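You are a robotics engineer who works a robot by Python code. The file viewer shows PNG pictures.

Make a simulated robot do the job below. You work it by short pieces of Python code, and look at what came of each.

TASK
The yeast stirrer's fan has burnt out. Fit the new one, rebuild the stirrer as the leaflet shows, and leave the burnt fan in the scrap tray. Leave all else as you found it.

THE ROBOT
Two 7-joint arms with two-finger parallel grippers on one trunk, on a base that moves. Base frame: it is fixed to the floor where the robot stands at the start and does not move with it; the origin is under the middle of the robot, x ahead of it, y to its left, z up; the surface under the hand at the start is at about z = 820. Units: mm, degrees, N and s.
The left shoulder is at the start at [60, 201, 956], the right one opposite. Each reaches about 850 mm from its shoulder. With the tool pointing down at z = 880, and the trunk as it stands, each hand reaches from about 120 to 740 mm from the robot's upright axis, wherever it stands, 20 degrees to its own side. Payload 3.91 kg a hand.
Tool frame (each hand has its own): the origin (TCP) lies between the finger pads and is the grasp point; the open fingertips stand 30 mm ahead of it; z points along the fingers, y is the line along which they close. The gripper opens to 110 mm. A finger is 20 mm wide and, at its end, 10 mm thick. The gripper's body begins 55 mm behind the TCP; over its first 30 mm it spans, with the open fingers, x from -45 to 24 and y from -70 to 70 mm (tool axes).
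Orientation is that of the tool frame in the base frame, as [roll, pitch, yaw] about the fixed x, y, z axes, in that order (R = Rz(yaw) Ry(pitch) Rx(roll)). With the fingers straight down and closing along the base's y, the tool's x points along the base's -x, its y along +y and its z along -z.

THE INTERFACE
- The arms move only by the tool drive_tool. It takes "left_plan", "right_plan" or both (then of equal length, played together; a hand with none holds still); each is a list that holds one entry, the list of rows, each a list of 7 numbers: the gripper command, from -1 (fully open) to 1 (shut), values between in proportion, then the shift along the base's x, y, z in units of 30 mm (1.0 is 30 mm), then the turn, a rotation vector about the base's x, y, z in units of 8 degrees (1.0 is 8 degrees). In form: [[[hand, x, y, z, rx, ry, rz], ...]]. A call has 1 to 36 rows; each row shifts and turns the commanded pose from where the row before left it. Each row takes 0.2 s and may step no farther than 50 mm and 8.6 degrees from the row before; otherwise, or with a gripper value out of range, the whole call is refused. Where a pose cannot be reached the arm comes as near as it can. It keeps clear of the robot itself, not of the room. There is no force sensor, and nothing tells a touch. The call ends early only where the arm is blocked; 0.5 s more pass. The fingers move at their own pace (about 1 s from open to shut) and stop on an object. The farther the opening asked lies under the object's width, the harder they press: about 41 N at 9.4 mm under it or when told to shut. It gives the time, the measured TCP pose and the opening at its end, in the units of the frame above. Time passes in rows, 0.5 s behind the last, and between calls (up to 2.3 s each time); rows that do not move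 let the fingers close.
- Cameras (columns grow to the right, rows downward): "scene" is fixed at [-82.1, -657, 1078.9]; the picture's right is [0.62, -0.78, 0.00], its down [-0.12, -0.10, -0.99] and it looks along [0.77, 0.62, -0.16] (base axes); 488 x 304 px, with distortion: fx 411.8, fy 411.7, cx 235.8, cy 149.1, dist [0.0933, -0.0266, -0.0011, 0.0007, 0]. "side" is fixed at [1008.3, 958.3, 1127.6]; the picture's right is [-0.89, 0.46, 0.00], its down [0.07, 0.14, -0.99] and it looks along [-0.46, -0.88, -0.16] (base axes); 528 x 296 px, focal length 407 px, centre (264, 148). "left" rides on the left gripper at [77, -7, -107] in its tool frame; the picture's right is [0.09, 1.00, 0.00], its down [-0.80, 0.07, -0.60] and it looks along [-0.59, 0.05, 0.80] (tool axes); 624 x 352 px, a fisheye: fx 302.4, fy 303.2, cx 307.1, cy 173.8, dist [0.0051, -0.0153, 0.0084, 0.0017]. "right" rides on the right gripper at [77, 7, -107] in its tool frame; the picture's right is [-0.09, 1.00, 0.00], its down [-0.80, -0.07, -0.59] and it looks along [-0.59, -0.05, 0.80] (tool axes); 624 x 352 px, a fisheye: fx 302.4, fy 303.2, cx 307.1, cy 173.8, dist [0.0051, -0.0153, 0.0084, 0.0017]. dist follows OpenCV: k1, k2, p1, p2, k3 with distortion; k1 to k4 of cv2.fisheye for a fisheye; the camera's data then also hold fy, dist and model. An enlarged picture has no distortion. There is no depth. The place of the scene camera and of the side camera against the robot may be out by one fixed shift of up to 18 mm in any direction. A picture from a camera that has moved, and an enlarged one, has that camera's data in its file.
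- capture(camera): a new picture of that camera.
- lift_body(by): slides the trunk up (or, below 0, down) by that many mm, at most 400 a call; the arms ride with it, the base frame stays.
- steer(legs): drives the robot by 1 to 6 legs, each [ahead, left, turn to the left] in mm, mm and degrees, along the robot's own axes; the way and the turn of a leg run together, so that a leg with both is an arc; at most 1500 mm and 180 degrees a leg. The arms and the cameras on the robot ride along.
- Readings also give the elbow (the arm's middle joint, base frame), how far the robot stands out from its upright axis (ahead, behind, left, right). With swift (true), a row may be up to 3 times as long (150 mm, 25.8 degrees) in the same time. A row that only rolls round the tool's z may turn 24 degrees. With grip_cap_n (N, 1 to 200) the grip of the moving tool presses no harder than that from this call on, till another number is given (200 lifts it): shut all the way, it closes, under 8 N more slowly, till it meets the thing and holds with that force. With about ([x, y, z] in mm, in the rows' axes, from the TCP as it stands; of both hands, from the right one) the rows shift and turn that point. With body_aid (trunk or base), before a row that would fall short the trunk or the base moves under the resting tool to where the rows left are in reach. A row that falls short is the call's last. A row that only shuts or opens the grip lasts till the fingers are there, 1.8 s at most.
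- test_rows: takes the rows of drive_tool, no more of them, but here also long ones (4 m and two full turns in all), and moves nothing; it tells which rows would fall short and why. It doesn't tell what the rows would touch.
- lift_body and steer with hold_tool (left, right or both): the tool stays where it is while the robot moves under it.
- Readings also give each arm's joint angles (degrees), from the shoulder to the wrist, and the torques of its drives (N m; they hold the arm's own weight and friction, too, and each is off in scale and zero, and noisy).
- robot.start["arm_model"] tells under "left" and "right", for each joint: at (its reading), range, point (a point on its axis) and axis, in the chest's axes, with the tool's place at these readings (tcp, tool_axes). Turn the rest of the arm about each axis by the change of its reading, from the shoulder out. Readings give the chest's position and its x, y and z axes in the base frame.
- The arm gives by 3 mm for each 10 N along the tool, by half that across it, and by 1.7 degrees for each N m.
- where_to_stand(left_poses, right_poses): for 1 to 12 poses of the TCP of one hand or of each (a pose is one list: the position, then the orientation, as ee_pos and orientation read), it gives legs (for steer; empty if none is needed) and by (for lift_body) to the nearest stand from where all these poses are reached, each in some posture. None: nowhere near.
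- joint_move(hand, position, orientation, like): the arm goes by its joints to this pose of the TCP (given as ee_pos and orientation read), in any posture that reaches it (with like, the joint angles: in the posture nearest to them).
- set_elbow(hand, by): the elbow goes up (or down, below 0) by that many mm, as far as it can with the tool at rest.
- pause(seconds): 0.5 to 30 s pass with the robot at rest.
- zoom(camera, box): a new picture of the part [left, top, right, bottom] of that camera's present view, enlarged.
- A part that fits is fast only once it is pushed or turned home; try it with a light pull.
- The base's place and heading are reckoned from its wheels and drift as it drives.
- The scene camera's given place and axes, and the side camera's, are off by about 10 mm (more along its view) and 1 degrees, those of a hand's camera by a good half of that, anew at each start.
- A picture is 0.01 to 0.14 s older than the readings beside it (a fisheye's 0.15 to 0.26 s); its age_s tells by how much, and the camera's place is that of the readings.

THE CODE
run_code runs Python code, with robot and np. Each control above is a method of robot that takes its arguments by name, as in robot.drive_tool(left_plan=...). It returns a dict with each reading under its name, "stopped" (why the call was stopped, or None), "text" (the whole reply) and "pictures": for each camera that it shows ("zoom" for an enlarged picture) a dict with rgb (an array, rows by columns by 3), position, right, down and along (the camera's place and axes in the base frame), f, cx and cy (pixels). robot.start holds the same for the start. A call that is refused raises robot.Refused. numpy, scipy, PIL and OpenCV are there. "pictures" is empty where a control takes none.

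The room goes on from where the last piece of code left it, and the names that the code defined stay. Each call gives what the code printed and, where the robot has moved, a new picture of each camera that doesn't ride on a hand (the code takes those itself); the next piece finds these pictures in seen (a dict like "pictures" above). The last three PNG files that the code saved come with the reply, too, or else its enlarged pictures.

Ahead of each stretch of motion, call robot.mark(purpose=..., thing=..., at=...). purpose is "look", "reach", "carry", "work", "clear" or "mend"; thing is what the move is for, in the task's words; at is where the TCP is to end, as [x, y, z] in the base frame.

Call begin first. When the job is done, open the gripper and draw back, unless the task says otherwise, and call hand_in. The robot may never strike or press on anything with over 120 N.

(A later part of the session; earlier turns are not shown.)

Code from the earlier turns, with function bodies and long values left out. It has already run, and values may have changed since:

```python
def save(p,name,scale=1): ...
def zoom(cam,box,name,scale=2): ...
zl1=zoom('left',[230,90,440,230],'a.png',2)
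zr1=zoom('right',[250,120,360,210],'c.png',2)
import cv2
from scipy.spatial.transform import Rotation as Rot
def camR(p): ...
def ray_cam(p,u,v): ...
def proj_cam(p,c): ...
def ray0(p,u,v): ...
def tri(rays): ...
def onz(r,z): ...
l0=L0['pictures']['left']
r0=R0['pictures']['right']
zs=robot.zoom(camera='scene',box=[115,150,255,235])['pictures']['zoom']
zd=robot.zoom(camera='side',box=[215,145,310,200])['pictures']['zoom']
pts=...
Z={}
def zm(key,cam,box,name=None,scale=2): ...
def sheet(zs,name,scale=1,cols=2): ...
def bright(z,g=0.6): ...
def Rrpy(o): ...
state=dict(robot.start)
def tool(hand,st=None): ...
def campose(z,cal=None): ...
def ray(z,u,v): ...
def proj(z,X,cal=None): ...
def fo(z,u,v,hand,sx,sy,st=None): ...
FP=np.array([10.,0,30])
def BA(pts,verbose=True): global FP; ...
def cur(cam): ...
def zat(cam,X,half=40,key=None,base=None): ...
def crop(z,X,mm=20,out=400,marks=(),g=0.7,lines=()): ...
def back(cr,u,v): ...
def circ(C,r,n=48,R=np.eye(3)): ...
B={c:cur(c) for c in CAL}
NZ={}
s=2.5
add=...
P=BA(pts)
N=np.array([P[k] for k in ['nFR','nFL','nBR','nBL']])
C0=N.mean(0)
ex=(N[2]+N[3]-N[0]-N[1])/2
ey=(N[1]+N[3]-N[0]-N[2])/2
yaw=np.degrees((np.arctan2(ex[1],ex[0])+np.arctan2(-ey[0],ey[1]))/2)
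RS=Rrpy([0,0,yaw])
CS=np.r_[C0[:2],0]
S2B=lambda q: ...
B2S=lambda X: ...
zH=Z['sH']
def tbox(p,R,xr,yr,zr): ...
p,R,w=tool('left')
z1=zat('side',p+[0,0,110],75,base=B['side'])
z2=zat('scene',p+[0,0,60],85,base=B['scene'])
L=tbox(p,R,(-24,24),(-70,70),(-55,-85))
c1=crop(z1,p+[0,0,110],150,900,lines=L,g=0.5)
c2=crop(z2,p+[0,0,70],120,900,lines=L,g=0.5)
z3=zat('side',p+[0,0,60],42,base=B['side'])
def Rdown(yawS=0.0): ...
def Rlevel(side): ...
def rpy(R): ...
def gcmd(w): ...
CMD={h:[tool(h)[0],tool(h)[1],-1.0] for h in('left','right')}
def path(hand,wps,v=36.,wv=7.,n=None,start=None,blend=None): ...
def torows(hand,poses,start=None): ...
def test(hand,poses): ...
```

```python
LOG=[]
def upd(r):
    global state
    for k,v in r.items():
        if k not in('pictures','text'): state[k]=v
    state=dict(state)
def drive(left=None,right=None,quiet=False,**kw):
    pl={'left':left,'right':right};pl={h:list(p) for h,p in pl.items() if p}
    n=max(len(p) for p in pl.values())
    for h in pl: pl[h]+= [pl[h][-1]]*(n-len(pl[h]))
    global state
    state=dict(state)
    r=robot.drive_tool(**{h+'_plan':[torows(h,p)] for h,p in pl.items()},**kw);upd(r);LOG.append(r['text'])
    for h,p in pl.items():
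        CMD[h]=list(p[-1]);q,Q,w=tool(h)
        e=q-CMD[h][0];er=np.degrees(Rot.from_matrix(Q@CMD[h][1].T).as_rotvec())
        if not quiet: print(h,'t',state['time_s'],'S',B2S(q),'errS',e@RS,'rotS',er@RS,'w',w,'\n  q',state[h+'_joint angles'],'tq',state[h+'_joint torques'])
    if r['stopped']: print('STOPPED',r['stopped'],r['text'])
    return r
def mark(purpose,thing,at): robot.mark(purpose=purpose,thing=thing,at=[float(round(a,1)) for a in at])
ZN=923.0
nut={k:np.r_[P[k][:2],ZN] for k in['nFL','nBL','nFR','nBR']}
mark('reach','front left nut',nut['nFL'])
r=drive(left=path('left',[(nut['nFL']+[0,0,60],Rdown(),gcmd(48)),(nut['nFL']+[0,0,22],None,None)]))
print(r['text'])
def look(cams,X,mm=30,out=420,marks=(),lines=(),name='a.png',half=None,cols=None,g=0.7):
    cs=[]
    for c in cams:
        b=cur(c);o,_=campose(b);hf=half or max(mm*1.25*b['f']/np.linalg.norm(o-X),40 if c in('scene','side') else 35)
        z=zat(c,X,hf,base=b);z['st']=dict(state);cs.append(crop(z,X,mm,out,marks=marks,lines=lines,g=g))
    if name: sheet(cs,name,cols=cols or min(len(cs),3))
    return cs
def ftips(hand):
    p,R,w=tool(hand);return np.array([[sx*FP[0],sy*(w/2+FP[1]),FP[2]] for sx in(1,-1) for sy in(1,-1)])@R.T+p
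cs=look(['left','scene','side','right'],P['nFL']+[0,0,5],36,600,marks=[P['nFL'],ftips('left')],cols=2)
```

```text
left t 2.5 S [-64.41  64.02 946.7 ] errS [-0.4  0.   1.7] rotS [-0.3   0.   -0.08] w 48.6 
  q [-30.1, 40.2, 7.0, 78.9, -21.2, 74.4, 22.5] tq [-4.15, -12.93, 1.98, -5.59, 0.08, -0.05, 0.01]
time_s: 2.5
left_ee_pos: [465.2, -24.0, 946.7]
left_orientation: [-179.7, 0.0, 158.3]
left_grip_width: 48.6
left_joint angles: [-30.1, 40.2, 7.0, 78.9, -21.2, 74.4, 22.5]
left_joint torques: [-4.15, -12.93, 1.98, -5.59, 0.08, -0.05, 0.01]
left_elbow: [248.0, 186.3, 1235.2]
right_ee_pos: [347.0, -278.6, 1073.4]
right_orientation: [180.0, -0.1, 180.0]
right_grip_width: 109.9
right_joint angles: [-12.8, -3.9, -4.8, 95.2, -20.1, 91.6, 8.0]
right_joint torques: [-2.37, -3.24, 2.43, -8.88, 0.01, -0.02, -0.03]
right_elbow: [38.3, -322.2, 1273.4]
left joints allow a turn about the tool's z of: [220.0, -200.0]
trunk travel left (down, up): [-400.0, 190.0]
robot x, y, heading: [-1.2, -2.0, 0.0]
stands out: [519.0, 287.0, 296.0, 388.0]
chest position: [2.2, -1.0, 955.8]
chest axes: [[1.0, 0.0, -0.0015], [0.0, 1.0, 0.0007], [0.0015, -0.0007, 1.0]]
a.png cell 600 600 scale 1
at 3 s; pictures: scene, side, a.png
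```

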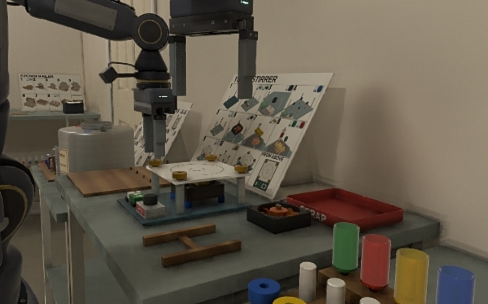

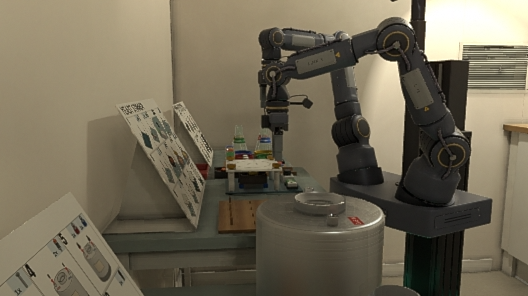

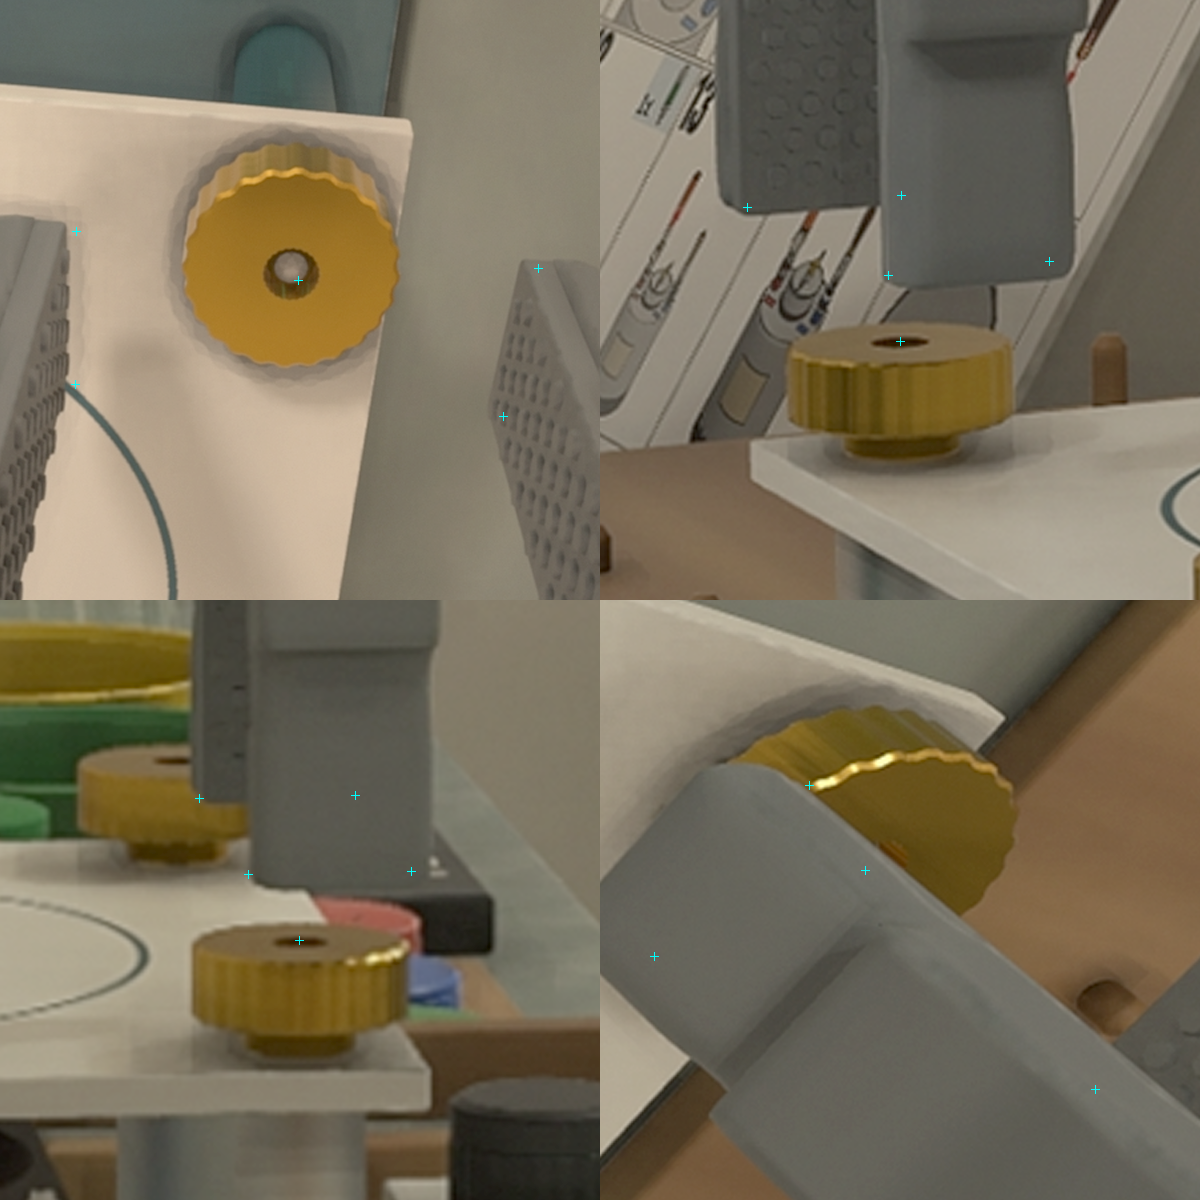

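```python
MOUNT={}
for h,z in(('left',l0),('right',r0)):
    p,R,w=tool(h,robot.start);MOUNT[h]=(R.T@(np.array(z['position'])-p),R.T@camR(z));print(h,MOUNT[h][0],np.round(MOUNT[h][1].T,4).tolist())
def toolof(z):
    t,M=MOUNT[z['cam']];R=camR(z)@M.T;return np.array(z['position'])-R@t,R
for c in(cs[0],cs[3]):
    p,R=toolof(c['z']);print(p,rpy(R),tool(c['z']['cam'])[0],state[c['z']['cam']+'_orientation'])
for i in range(3):
    z=cur('left');print(toolof(z)[0],rpy(toolof(z)[1]),z['age_s'])
cs2=look(['left'],P['nFL']+[0,0,5],36,900,marks=[P['nFL'],ftips('left')],cols=1)
```

```text
left [  76.89   -7.11 -107.78] [[0.0898, 0.996, -0.0008], [-0.8007, 0.0717, -0.5947], [-0.5923, 0.054, 0.8039]]
right [  77.29    6.31 -106.78] [[-0.0877, 0.9961, -0.0017], [-0.8008, -0.0715, -0.5947], [-0.5925, -0.0508, 0.8039]]
[464.14 -25.38 945.44] [-179.75   -0.04  158.34] [465.2 -24.  946.7] [-179.7, 0.0, 158.3]
[ 346.89 -278.62 1073.32] [-179.94   -0.16  180.  ] [ 347.  -278.6 1073.4] [180.0, -0.1, 180.0]
[464.14 -25.38 945.44] [-179.75   -0.04  158.34] 0.217
[464.14 -25.38 945.44] [-179.75   -0.04  158.34] 0.217
[464.14 -25.38 945.44] [-179.75   -0.04  158.34] 0.217
a.png cell 900 900 scale 1
at 3 s; pictures: a.png
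```

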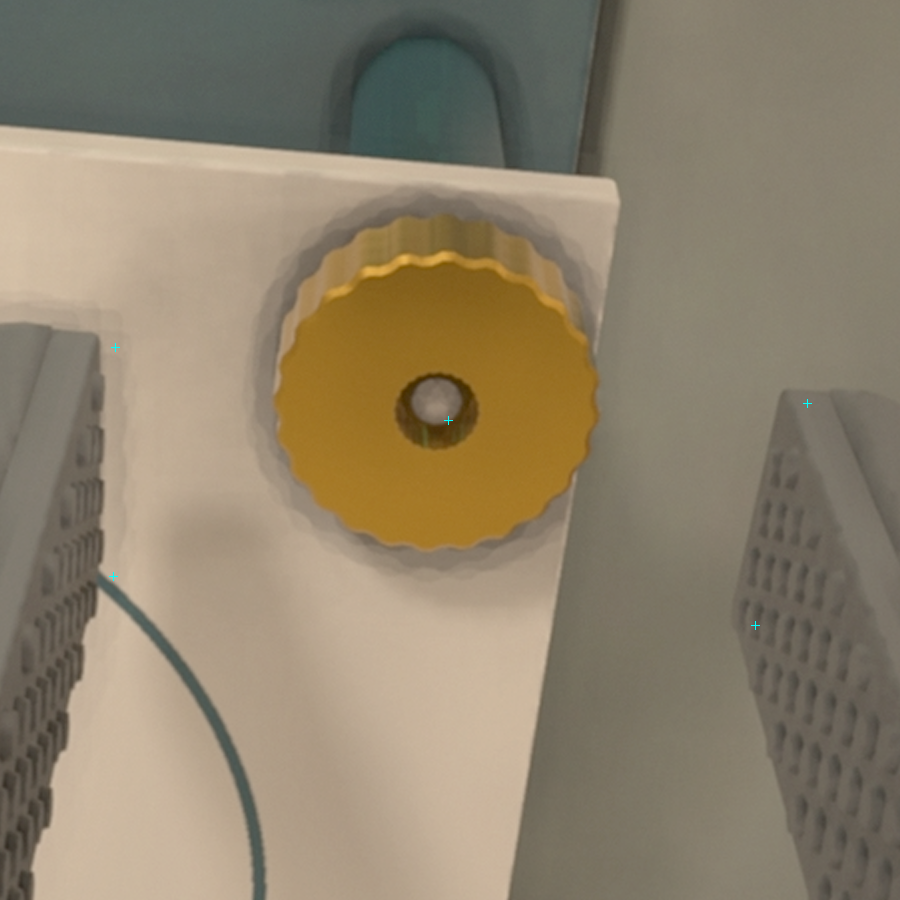

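```python
def rest(t=0.5,hands=('left',)):
    global state
    state=dict(state);r=robot.pause(seconds=t);upd(r)
    for h in hands:
        q,Q,w=tool(h);z=cur(h);p,R=toolof(z)
        print(h,'read errS',(q-CMD[h][0])@RS,np.degrees(Rot.from_matrix(Q@CMD[h][1].T).as_rotvec())@RS,'cam errS',(p-CMD[h][0])@RS,np.degrees(Rot.from_matrix(R@CMD[h][1].T).as_rotvec())@RS,'w',w,state[h+'_joint angles'],state[h+'_joint torques'])
    return r
r=rest(0.5,('left','right'))
AM=robot.start['arm_model']
def fk(hand,st=None,q=None):
    st=st or state;m=AM[hand];q=np.array(st[hand+'_joint angles'] if q is None else q);R=np.eye(3);t=np.zeros(3);ax=[];pt=[]
    for i in range(7):
        a=np.array(m['axis'][i]);a/=np.linalg.norm(a);c=np.array(m['point'][i]);ax.append(R@a);pt.append(R@c+t)
        Ri=Rot.from_rotvec(a*np.radians(q[i]-m['at'][i])).as_matrix();t=t+R@(c-Ri@c);R=R@Ri
    Cx=np.array(st['chest axes']).T;cp=np.array(st['chest position'])
    return cp+Cx@(R@np.array(m['tcp'])+t),Cx@R@np.array(m['tool_axes']).T,np.array(ax)@Cx.T,np.array(pt)@Cx.T+cp
print(fk('left')[0],tool('left')[0],fk('left',robot.start)[0],fk('right')[0],tool('right')[0])
```

```text
left read errS [-0.4  0.   1.7] [-0.3   0.1  -0.08] cam errS [-0.77 -1.72  0.42] [-0.25  0.05 -0.04] w 48.6 [-30.2, 40.2, 7.0, 78.9, -21.2, 74.4, 22.5] [-3.98, -12.86, 1.91, -5.7, 0.02, -0.06, 0.03]
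right read errS [ 0.07 -0.19 -0.4 ] [ 0.09  0.04 -0.  ] cam errS [ 0.07 -0.21 -0.39] [0.02 0.07 0.  ] w 109.9 [-12.8, -3.9, -4.8, 95.2, -20.1, 91.6, 8.0] [-2.32, -3.5, 2.52, -8.9, 0.01, -0.01, -0.04]
[464.66 -24.43 947.76] [465.2 -24.  946.7] [ 436.61   84.72 1079.54] [ 347.18 -278.85 1074.1 ] [ 347.  -278.6 1073.3]
at 3 s; pictures: scene, side
```

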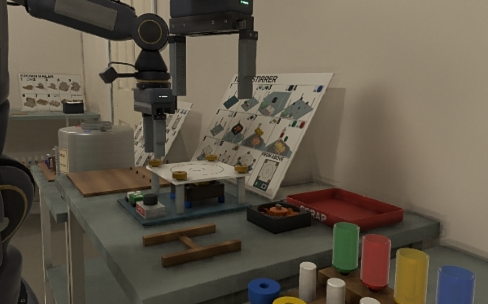

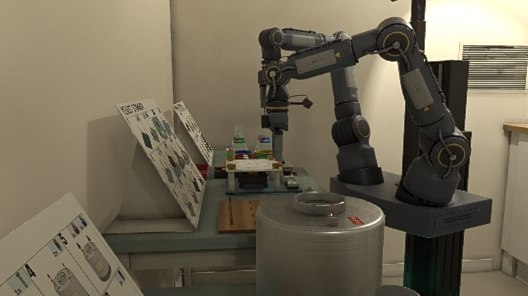

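```python
def hold(hand,g,n=1): return [(CMD[hand][0],CMD[hand][1],g)]*n
def thenhold(poses,g,n=1): return poses+[(poses[-1][0],poses[-1][1],g)]*n
OFFL=np.array([0.4,0.5,0])@RS.T
pz=thenhold(path('left',[(nut['nFL']+OFFL,None,None)],v=12),gcmd(12))
r=drive(left=pz)
view=lambda: look(['scene','side','left'],P['nFL']+[0,0,-5],30,420,marks=[P['nFL'],P['pFL']],name=None)
c1=view()
mark('work','front left nut',nut['nFL']+[0,0,3])
r=drive(left=path('left',[(CMD['left'][0]+[0,0,3],None,None)],n=2))
c2=view();sheet(c1+c2,'a.png',cols=3)
```

```text
left t 4.9 S [-64.59  65.56 927.  ] errS [-0.98  1.05  4.  ] rotS [-0.2   0.2   0.02] w 24.8 
  q [-29.5, 41.4, 6.6, 80.8, -21.6, 71.2, 22.8] tq [-3.76, -13.58, 1.62, -5.47, -0.19, -0.1, 0.03]
left t 5.6 S [-64.59  65.56 927.  ] errS [-0.98  1.05  1.  ] rotS [-0.2   0.2   0.02] w 24.8 
  q [-29.6, 41.2, 6.6, 81.0, -21.6, 71.2, 22.8] tq [-4.97, -15.93, 2.42, -5.91, 0.02, 0.4, 0.09]
a.png cell 420 420 scale 1
at 6 s; pictures: scene, side, a.png
```

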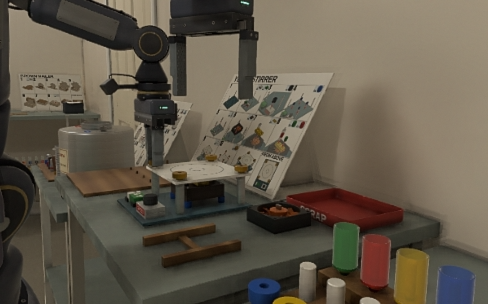

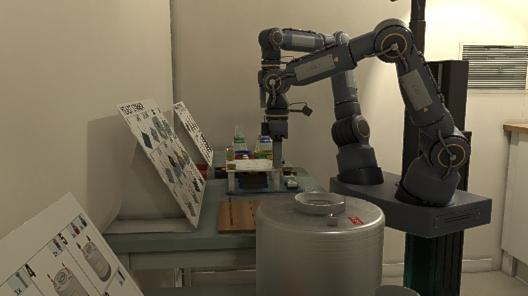

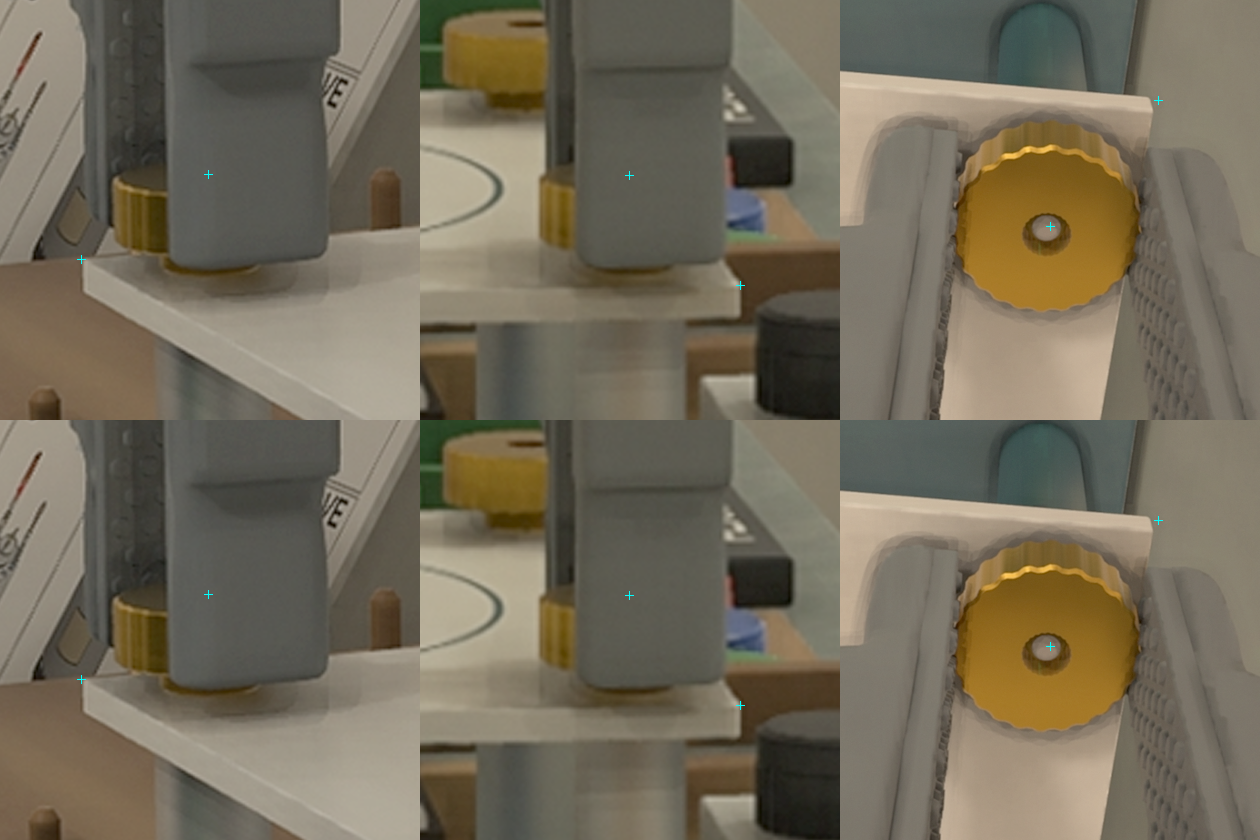

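```python
def wrench(hand,tq0,st=None):
    st=st or state;p,R,ax,pt=fk(hand,st)
    J=np.array([np.r_[np.cross(ax[i],(p-pt[i])/1000),ax[i]] for i in range(7)])
    d=np.array(st[hand+'_joint torques'])-np.array(tq0)
    W=np.diag([1,1,1,1,3,3,3.])
    A=np.r_[W@J,np.c_[np.zeros((3,3)),np.eye(3)*0.7]];x=np.linalg.lstsq(A,np.r_[W@d,0,0,0],rcond=None)[0]
    return np.r_[x[:3]@RS,x[3:]@RS]
tq0=[-3.76, -13.58, 1.62, -5.47, -0.19, -0.1, 0.03]
print(wrench('left',tq0))
r=drive(left=path('left',[(CMD['left'][0]+[0,0,5],None,None)],n=3))
print(wrench('left',tq0))
c3=view();sheet(c2+c3,'a.png',cols=3)
```

```text
[-3.5  -0.5   5.4   0.11 -0.17  0.05]
left t 6.6 S [-64.37  63.92 926.6 ] errS [-0.77 -0.59 -4.4 ] rotS [-0.    0.3   0.02] w 24.8 
  q [-29.8, 41.2, 6.5, 80.9, -21.7, 71.4, 23.0] tq [-4.78, -20.8, 2.73, -8.79, -0.13, 0.83, -0.05]
[-3.6   2.88 16.15 -0.3   0.14 -0.07]
a.png cell 420 420 scale 1
at 7 s; pictures: scene, side, a.png
```

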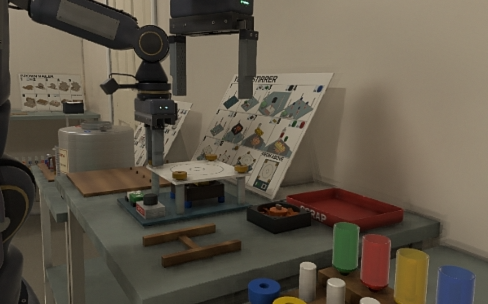

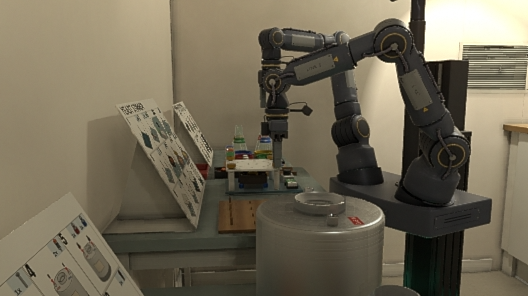

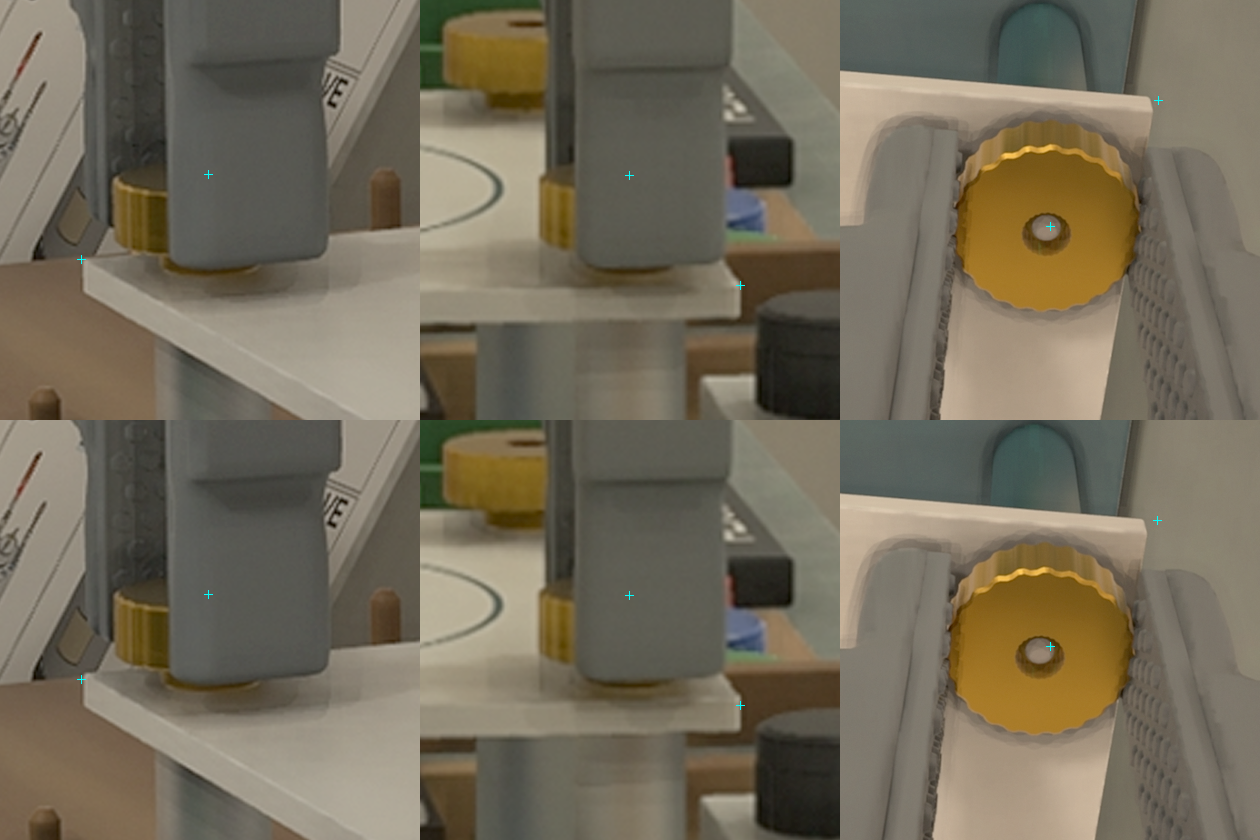

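```python
zd2=zm('tmp2','side',[215,145,310,200]);zs2=zm('tmp3','scene',[115,150,255,235])
sheet([bright(zd),bright(zd2)],'a.png',2.2,cols=1)
sheet([bright(zs),bright(zs2)],'b.png',2.2,cols=1)
def shift(za,zb,u,v,r=14):
    a=cv2.cvtColor(np.asarray(za['rgb']).astype(np.uint8),cv2.COLOR_RGB2GRAY).astype(np.float32);b=cv2.cvtColor(np.asarray(zb['rgb']).astype(np.uint8),cv2.COLOR_RGB2GRAY).astype(np.float32)
    u=int(u);v=int(v);t=a[max(v-r,0):v+r,max(u-r,0):u+r];W=np.array([[1,0,max(u-r,0)],[0,1,max(v-r,0)]],np.float32);W0=W.copy()
    try: cc,W=cv2.findTransformECC(t,b,W,cv2.MOTION_TRANSLATION,(3,100,1e-5),None,3)
    except Exception as e: return None
    return (W-W0)[:,2],round(cc,3)
for n,X in [('bFL',P['bFL']),('bFR',P['bFR']),('bBL',S2B([81,81,827])),('nBL',P['nBL']),('nBR',P['nBR']),('nFR',P['nFR']),('pFL',P['pFL'])]:
    print(n,'side',shift(zd,zd2,*proj(zd,X)[0]),'scene',shift(zs,zs2,*proj(zs,X)[0]))
print(zd['f']/1150,zs['f']/800)
```

```text
a.png cell 528 296 scale 2.2
b.png cell 488 308 scale 2.2
bFL side (array([ 0.18, -0.58], dtype=float32), 0.977) scene (array([ 0.15, -1.09], dtype=float32), 0.984)
bFR side (array([-0.18, -0.83], dtype=float32), 0.984) scene (array([-0.11, -0.07], dtype=float32), 0.997)
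bBL side (array([-0.06, -1.43], dtype=float32), 0.993) scene (array([-0.08, -0.49], dtype=float32), 0.955)
nBL side (array([-0.03, -1.37], dtype=float32), 0.987) scene (array([ 0.58, -0.81], dtype=float32), 0.961)
nBR side (array([ 0.01, -0.23], dtype=float32), 0.988) scene (array([0.16, 0.02], dtype=float32), 0.968)
nFR side (array([-7.24,  0.17], dtype=float32), 0.793) scene (array([0.26, 0.04], dtype=float32), 0.999)
pFL side (array([ 0.26, -0.78], dtype=float32), 0.917) scene (array([ 0.5 , -0.76], dtype=float32), 0.977)
1.9029565217391304 1.80625
at 7 s; pictures: a.png, b.png
```

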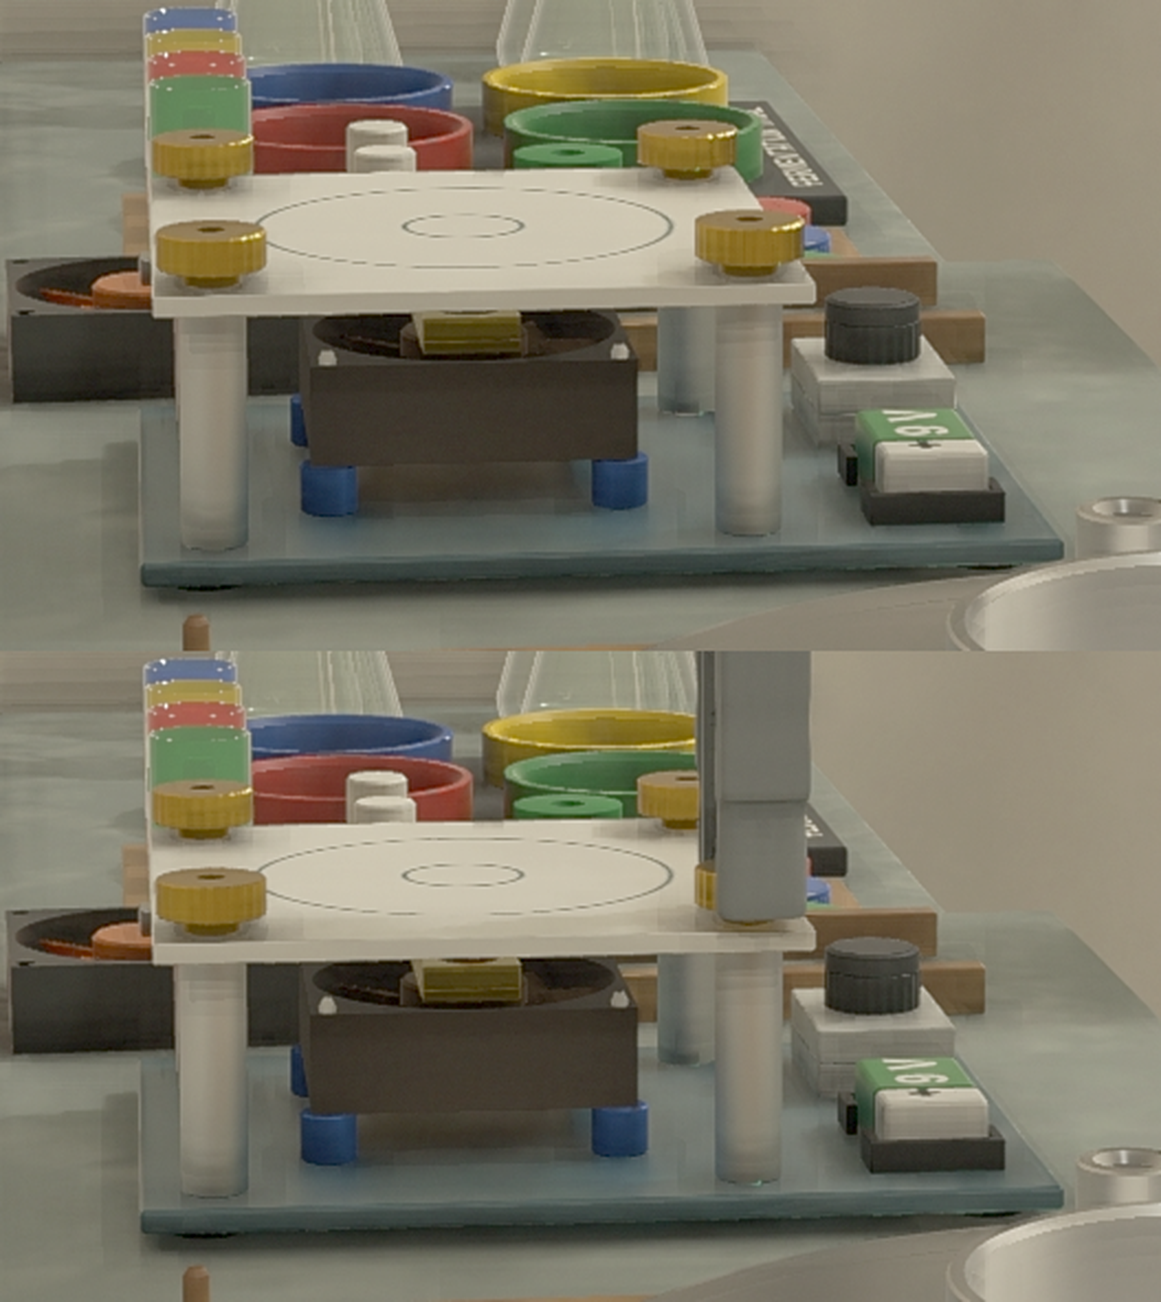

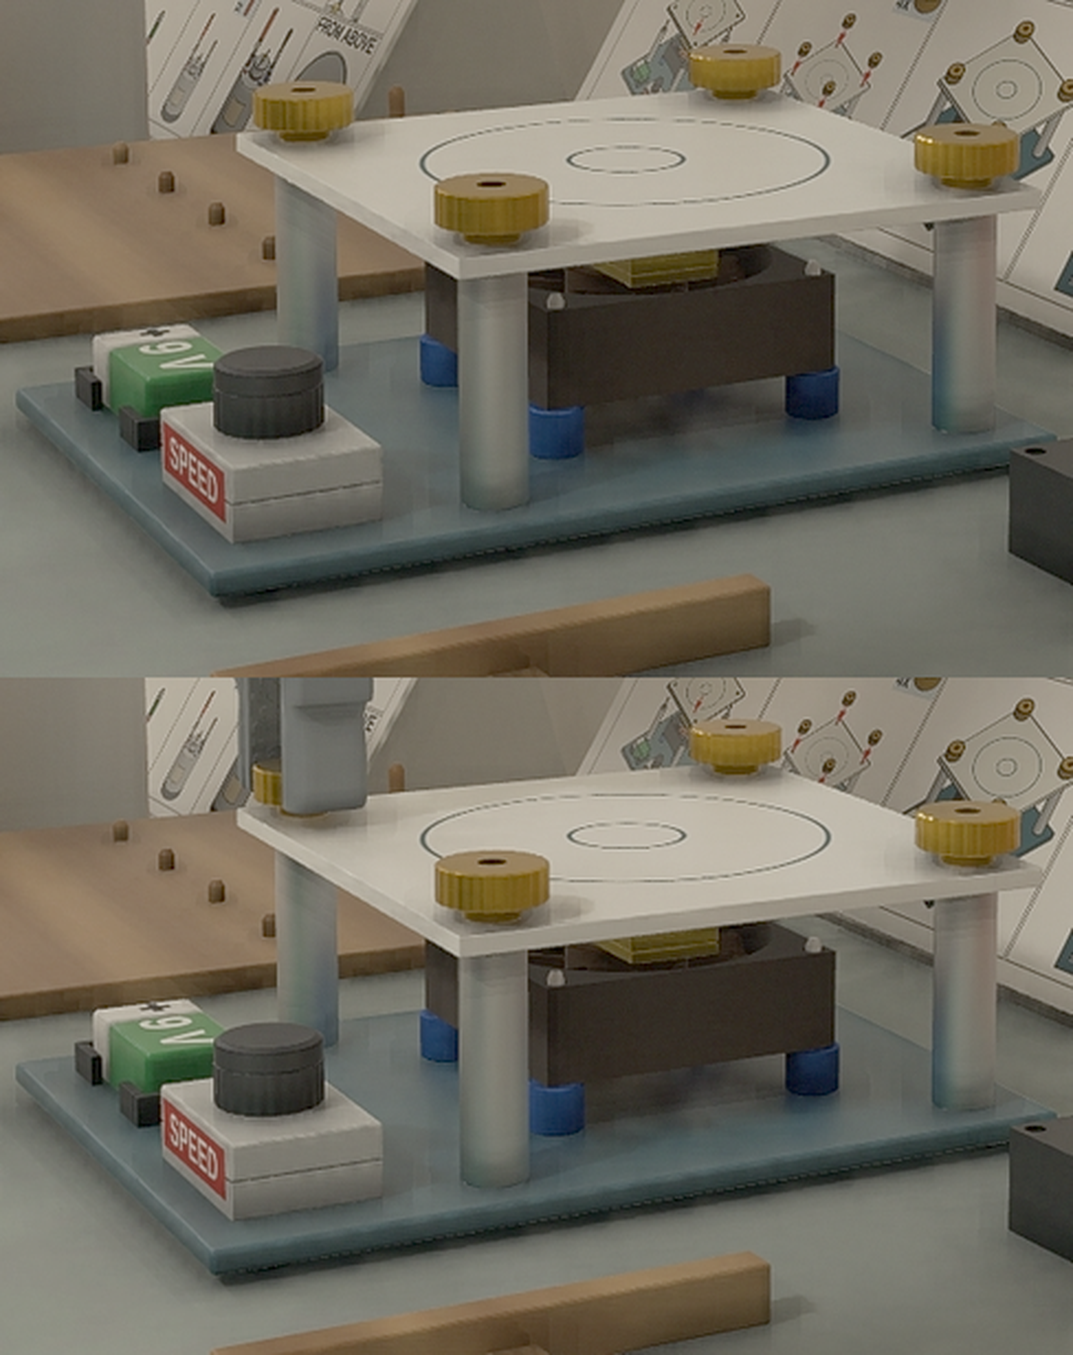

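```python
mark('work','front left nut',nut['nFL']+[0,0,1])
pz=path('left',[(CMD['left'][0]+[0,0,-7],None,None)],n=2)
pz+=path('left',[(None,Rdown(40),None)],wv=12,start=pz[-1])
r=drive(left=pz)
print(wrench('left',tq0));print([l for l in r['text'].split('\n') if 'allow' in l])
c4=view();sheet(c2+c4,'a.png',cols=3)
zs3=zm('tmp3','scene',[115,150,255,235])
for n,X in [('bFL',P['bFL']),('bFR',P['bFR']),('nBL',P['nBL']),('nBR',P['nBR']),('nFR',P['nFR'])]:
    print(n,'scene',shift(zs,zs3,*proj(zs,X)[0]))
```

```text
left t 8.4 S [-62.88  65.05 925.9 ] errS [0.72 0.54 1.9 ] rotS [-0.24 -0.33 -0.08] w 24.8 
  q [-35.4, 41.0, -2.6, 81.2, -15.9, 69.4, 58.7] tq [-2.45, -12.51, -0.59, -5.28, -0.55, 0.31, 0.07]
[ 1.83  2.73 -1.8   0.02  0.58  0.08]
["left joints allow a turn about the tool's z of: [260.0, -160.0]"]
a.png cell 420 420 scale 1
bFL scene (array([-0.04, -0.02], dtype=float32), 0.997)
bFR scene (array([-0.09, -0.12], dtype=float32), 0.998)
nBL scene (array([-0.02,  0.12], dtype=float32), 0.962)
nBR scene (array([ 0.21, -0.04], dtype=float32), 0.932)
nFR scene (array([-0.03,  0.  ], dtype=float32), 0.999)
at 8 s; pictures: scene, side, a.png
```

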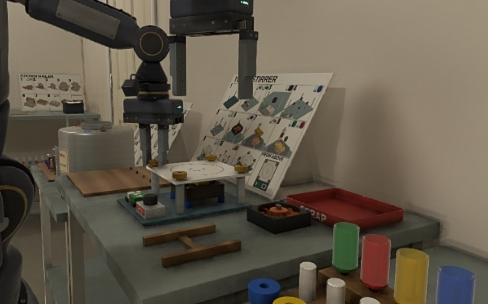

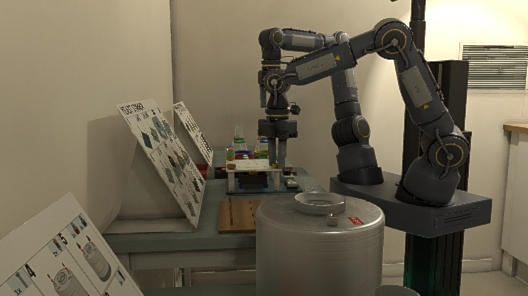

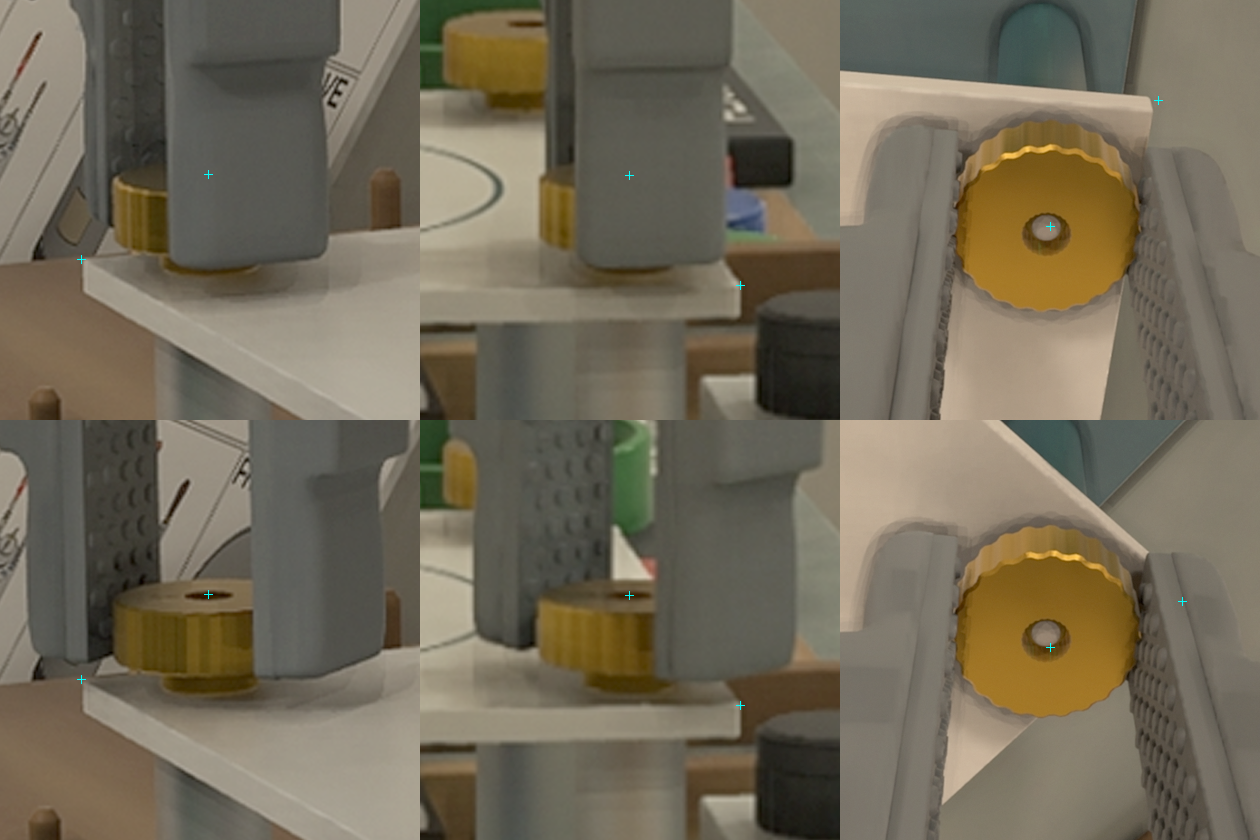

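```python
def nutview(k,name=None,cams=('scene','side')):
    out=[]
    for c in cams:
        z=zat(c,P[k],40,base=B[c]);out.append(crop(z,P[k],20,400,marks=[P[k]]))
    return out
def turn(hand,a0,a1,dz=0.,g=None,start=None,step=22.):
    p,R,g0=start or CMD[hand];g=g0 if g is None else g
    n=max(1,int(np.ceil(abs(a1-a0)/step)))
    return [(p+[0,0,dz*(i+1)/n],Rrpy([0,0,(a1-a0)*(i+1)/n])@R,g) for i in range(n)]
n0=[crop(NZ[c,'nFL'],P['nFL'],20,400,marks=[P['nFL']]) for c in('scene','side')]
n1=nutview('nFL')
pz=turn('left',40,190)
test('left',pz)
```

```text
every row is in reach
at 8 s; pictures: scene, side, 112_zoom.png, 113_zoom.png
```

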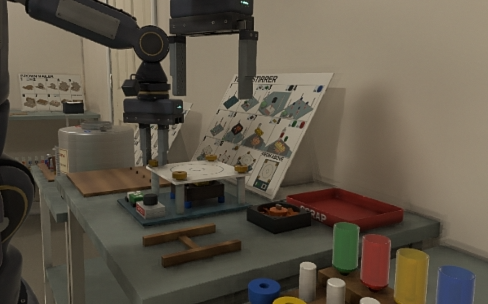

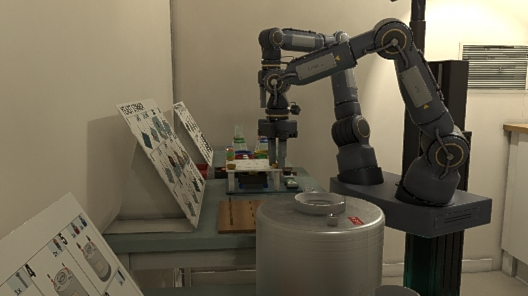

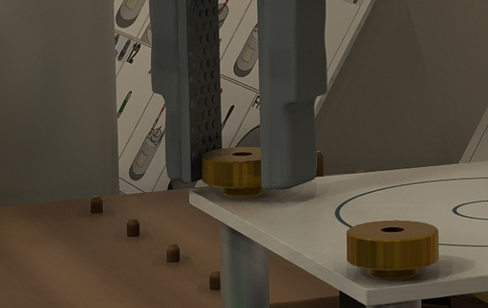

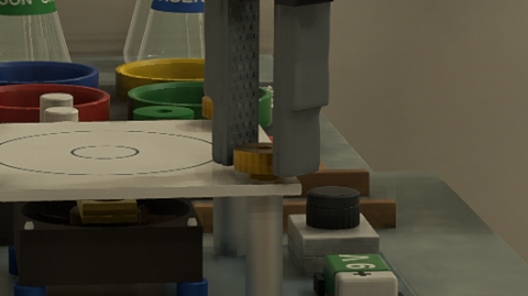

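```python
r=drive(left=turn('left',40,140,step=20))
print(wrench('left',tq0));print([l for l in r['text'].split('\n') if 'allow' in l])
n2=nutview('nFL')
c5=look(['left'],P['nFL']+[0,0,-5],20,400,name=None)
sheet([n0[0],n1[0],n2[0],n0[1],n1[1],n2[1],crop(c4[2]['z'],P['nFL']+[0,0,-5],20,400),c5[0]],'a.png',cols=3)
```

```text
left t 10.0 S [-63.29  64.46 927.2 ] errS [ 0.31 -0.05  3.2 ] rotS [-0.04 -0.36  0.22] w 24.8 
  q [-50.4, 43.8, -26.6, 81.0, 0.5, 68.1, 147.2] tq [-3.04, -12.25, -1.61, -4.45, -0.35, 0.67, 0.07]
[-0.46  2.98 -1.49 -0.1   0.57  0.16]
["left joints allow a turn about the tool's z of: [360.0, -60.0]"]
a.png cell 400 400 scale 1
at 10 s; pictures: scene, side, a.png
```

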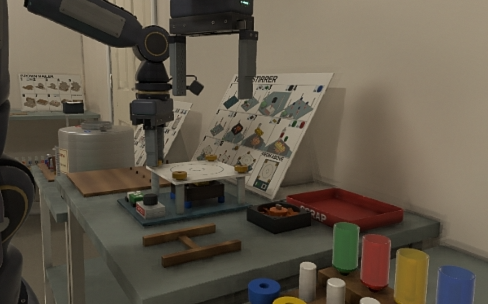

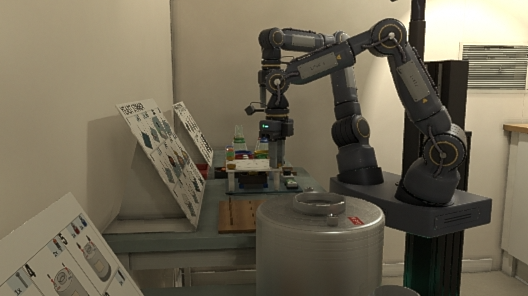

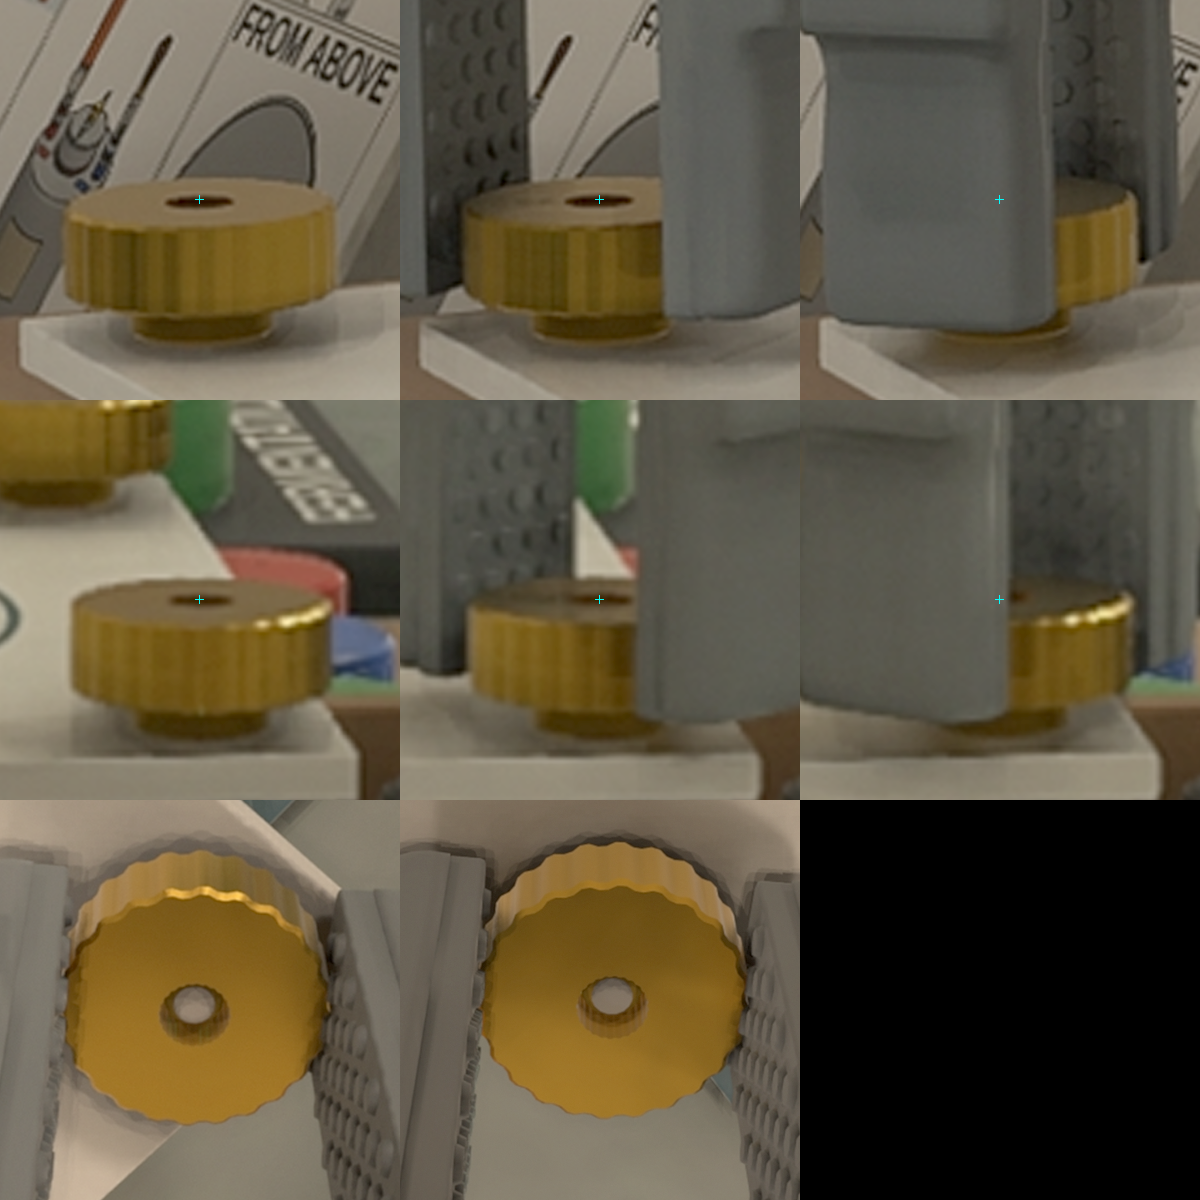

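```python
tq1=state['left_joint torques']
r=drive(left=path('left',[(CMD['left'][0]+[0,0,4],None,None)],n=2))
print(wrench('left',tq1))
n3=nutview('nFL')
c6=look(['left'],P['nFL']+[0,0,-5],20,400,name=None)
sheet([n0[0],n2[0],n3[0],n0[1],n2[1],n3[1],c5[0],c6[0]],'a.png',cols=3)
```

```text
left t 10.5 S [-63.29  64.46 927.2 ] errS [ 0.31 -0.05 -0.8 ] rotS [ 0.1  -0.35  0.22] w 24.8 
  q [-50.5, 43.7, -26.7, 81.1, 0.5, 68.1, 147.3] tq [-4.88, -16.22, -0.98, -6.19, -0.23, 1.28, 0.07]
[-3.76 -0.77  9.74  0.07 -0.13 -0.01]
a.png cell 400 400 scale 1
at 11 s; pictures: scene, side, a.png
```

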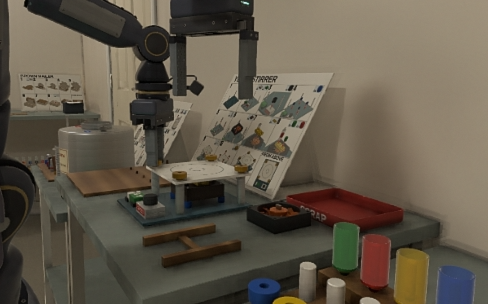

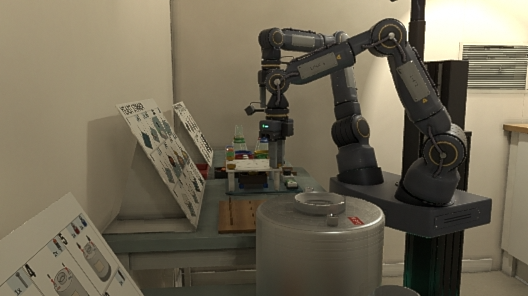

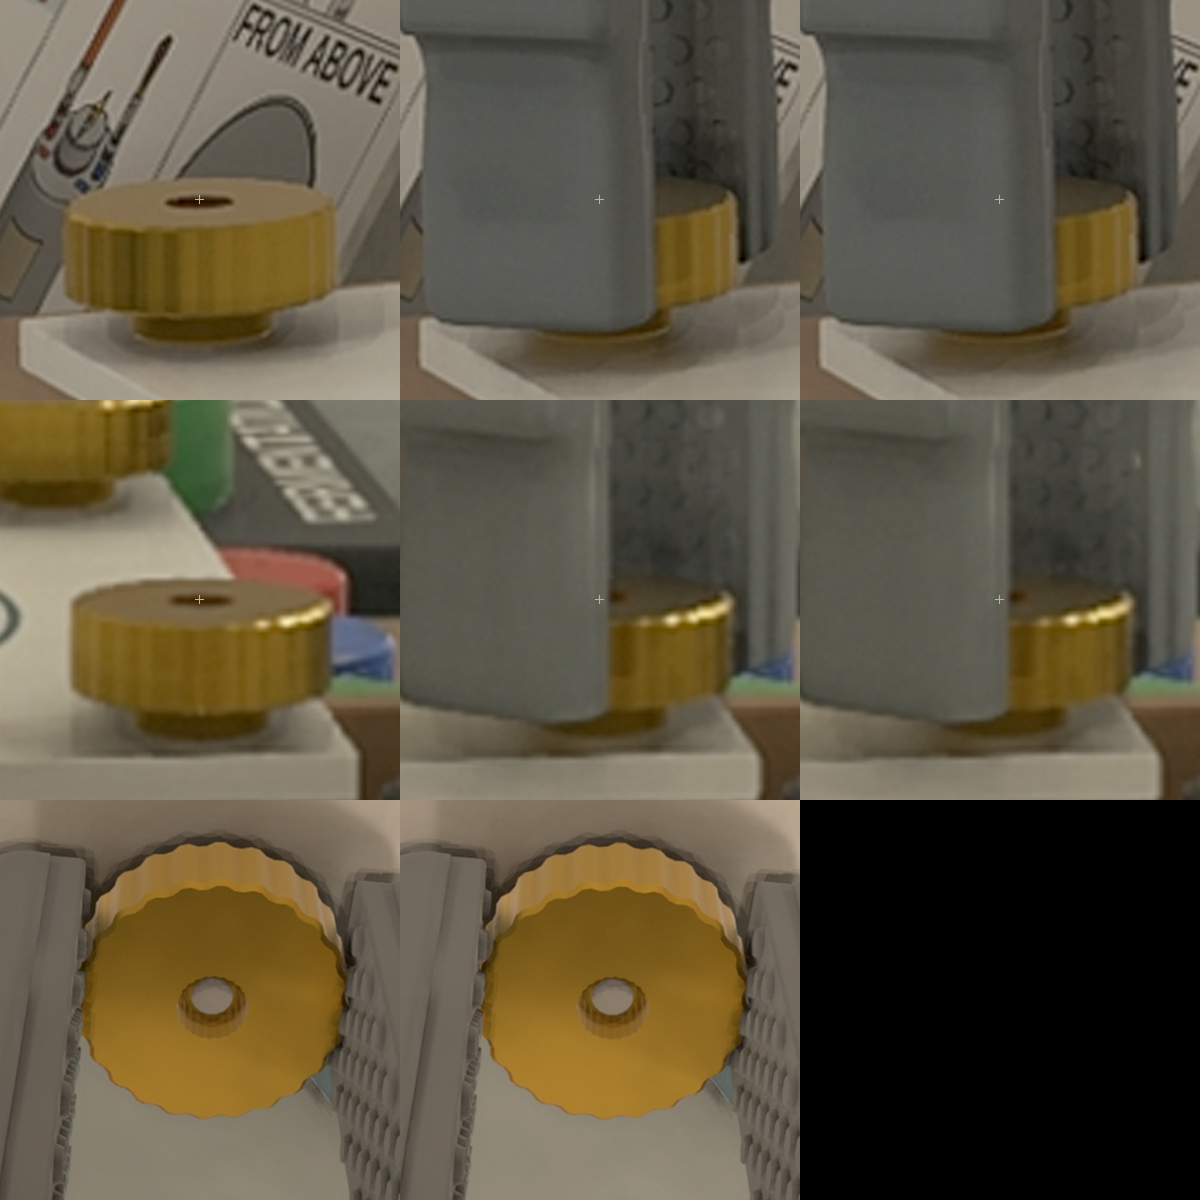

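```python
def nutprof(cr,cols):
    im=cr['rgb'].astype(float);y=(im[...,0]+im[...,1])/2-im[...,2]
    return y[:,cols[0]:cols[1]].mean(1)
def dz(a,b,cols,rows=(150,360)):
    pa=np.gradient(nutprof(a,cols));pb=np.gradient(nutprof(b,cols));t=np.arange(400)
    ss=np.arange(-40,40,0.1);c=[np.dot(pa[rows[0]:rows[1]],np.interp(t+s_,t,pb)[rows[0]:rows[1]]) for s_ in ss]
    return round(-ss[int(np.argmax(c))]/10,2)
print('scene',dz(n0[0],n1[0],(100,240)),dz(n0[0],n2[0],(265,315)),dz(n0[0],n3[0],(265,315)))
print('side',dz(n0[1],n1[1],(100,220)),dz(n0[1],n2[1],(220,310)),dz(n0[1],n3[1],(220,310)))
zl=zat('left',P['nFL'],30);sheet([crop(zl,P['nFL'],7,700)],'a.png',cols=1)
a=zm('t1','scene',[268,85,308,110]);b=zm('t2','scene',[243,120,283,145])
sheet([bright(a),bright(b)],'b.png',2,cols=1)
```

```text
scene -0.0 0.4 0.5
side -0.0 0.4 0.4
a.png cell 700 700 scale 1
b.png cell 488 308 scale 2
at 11 s; pictures: a.png, b.png
```

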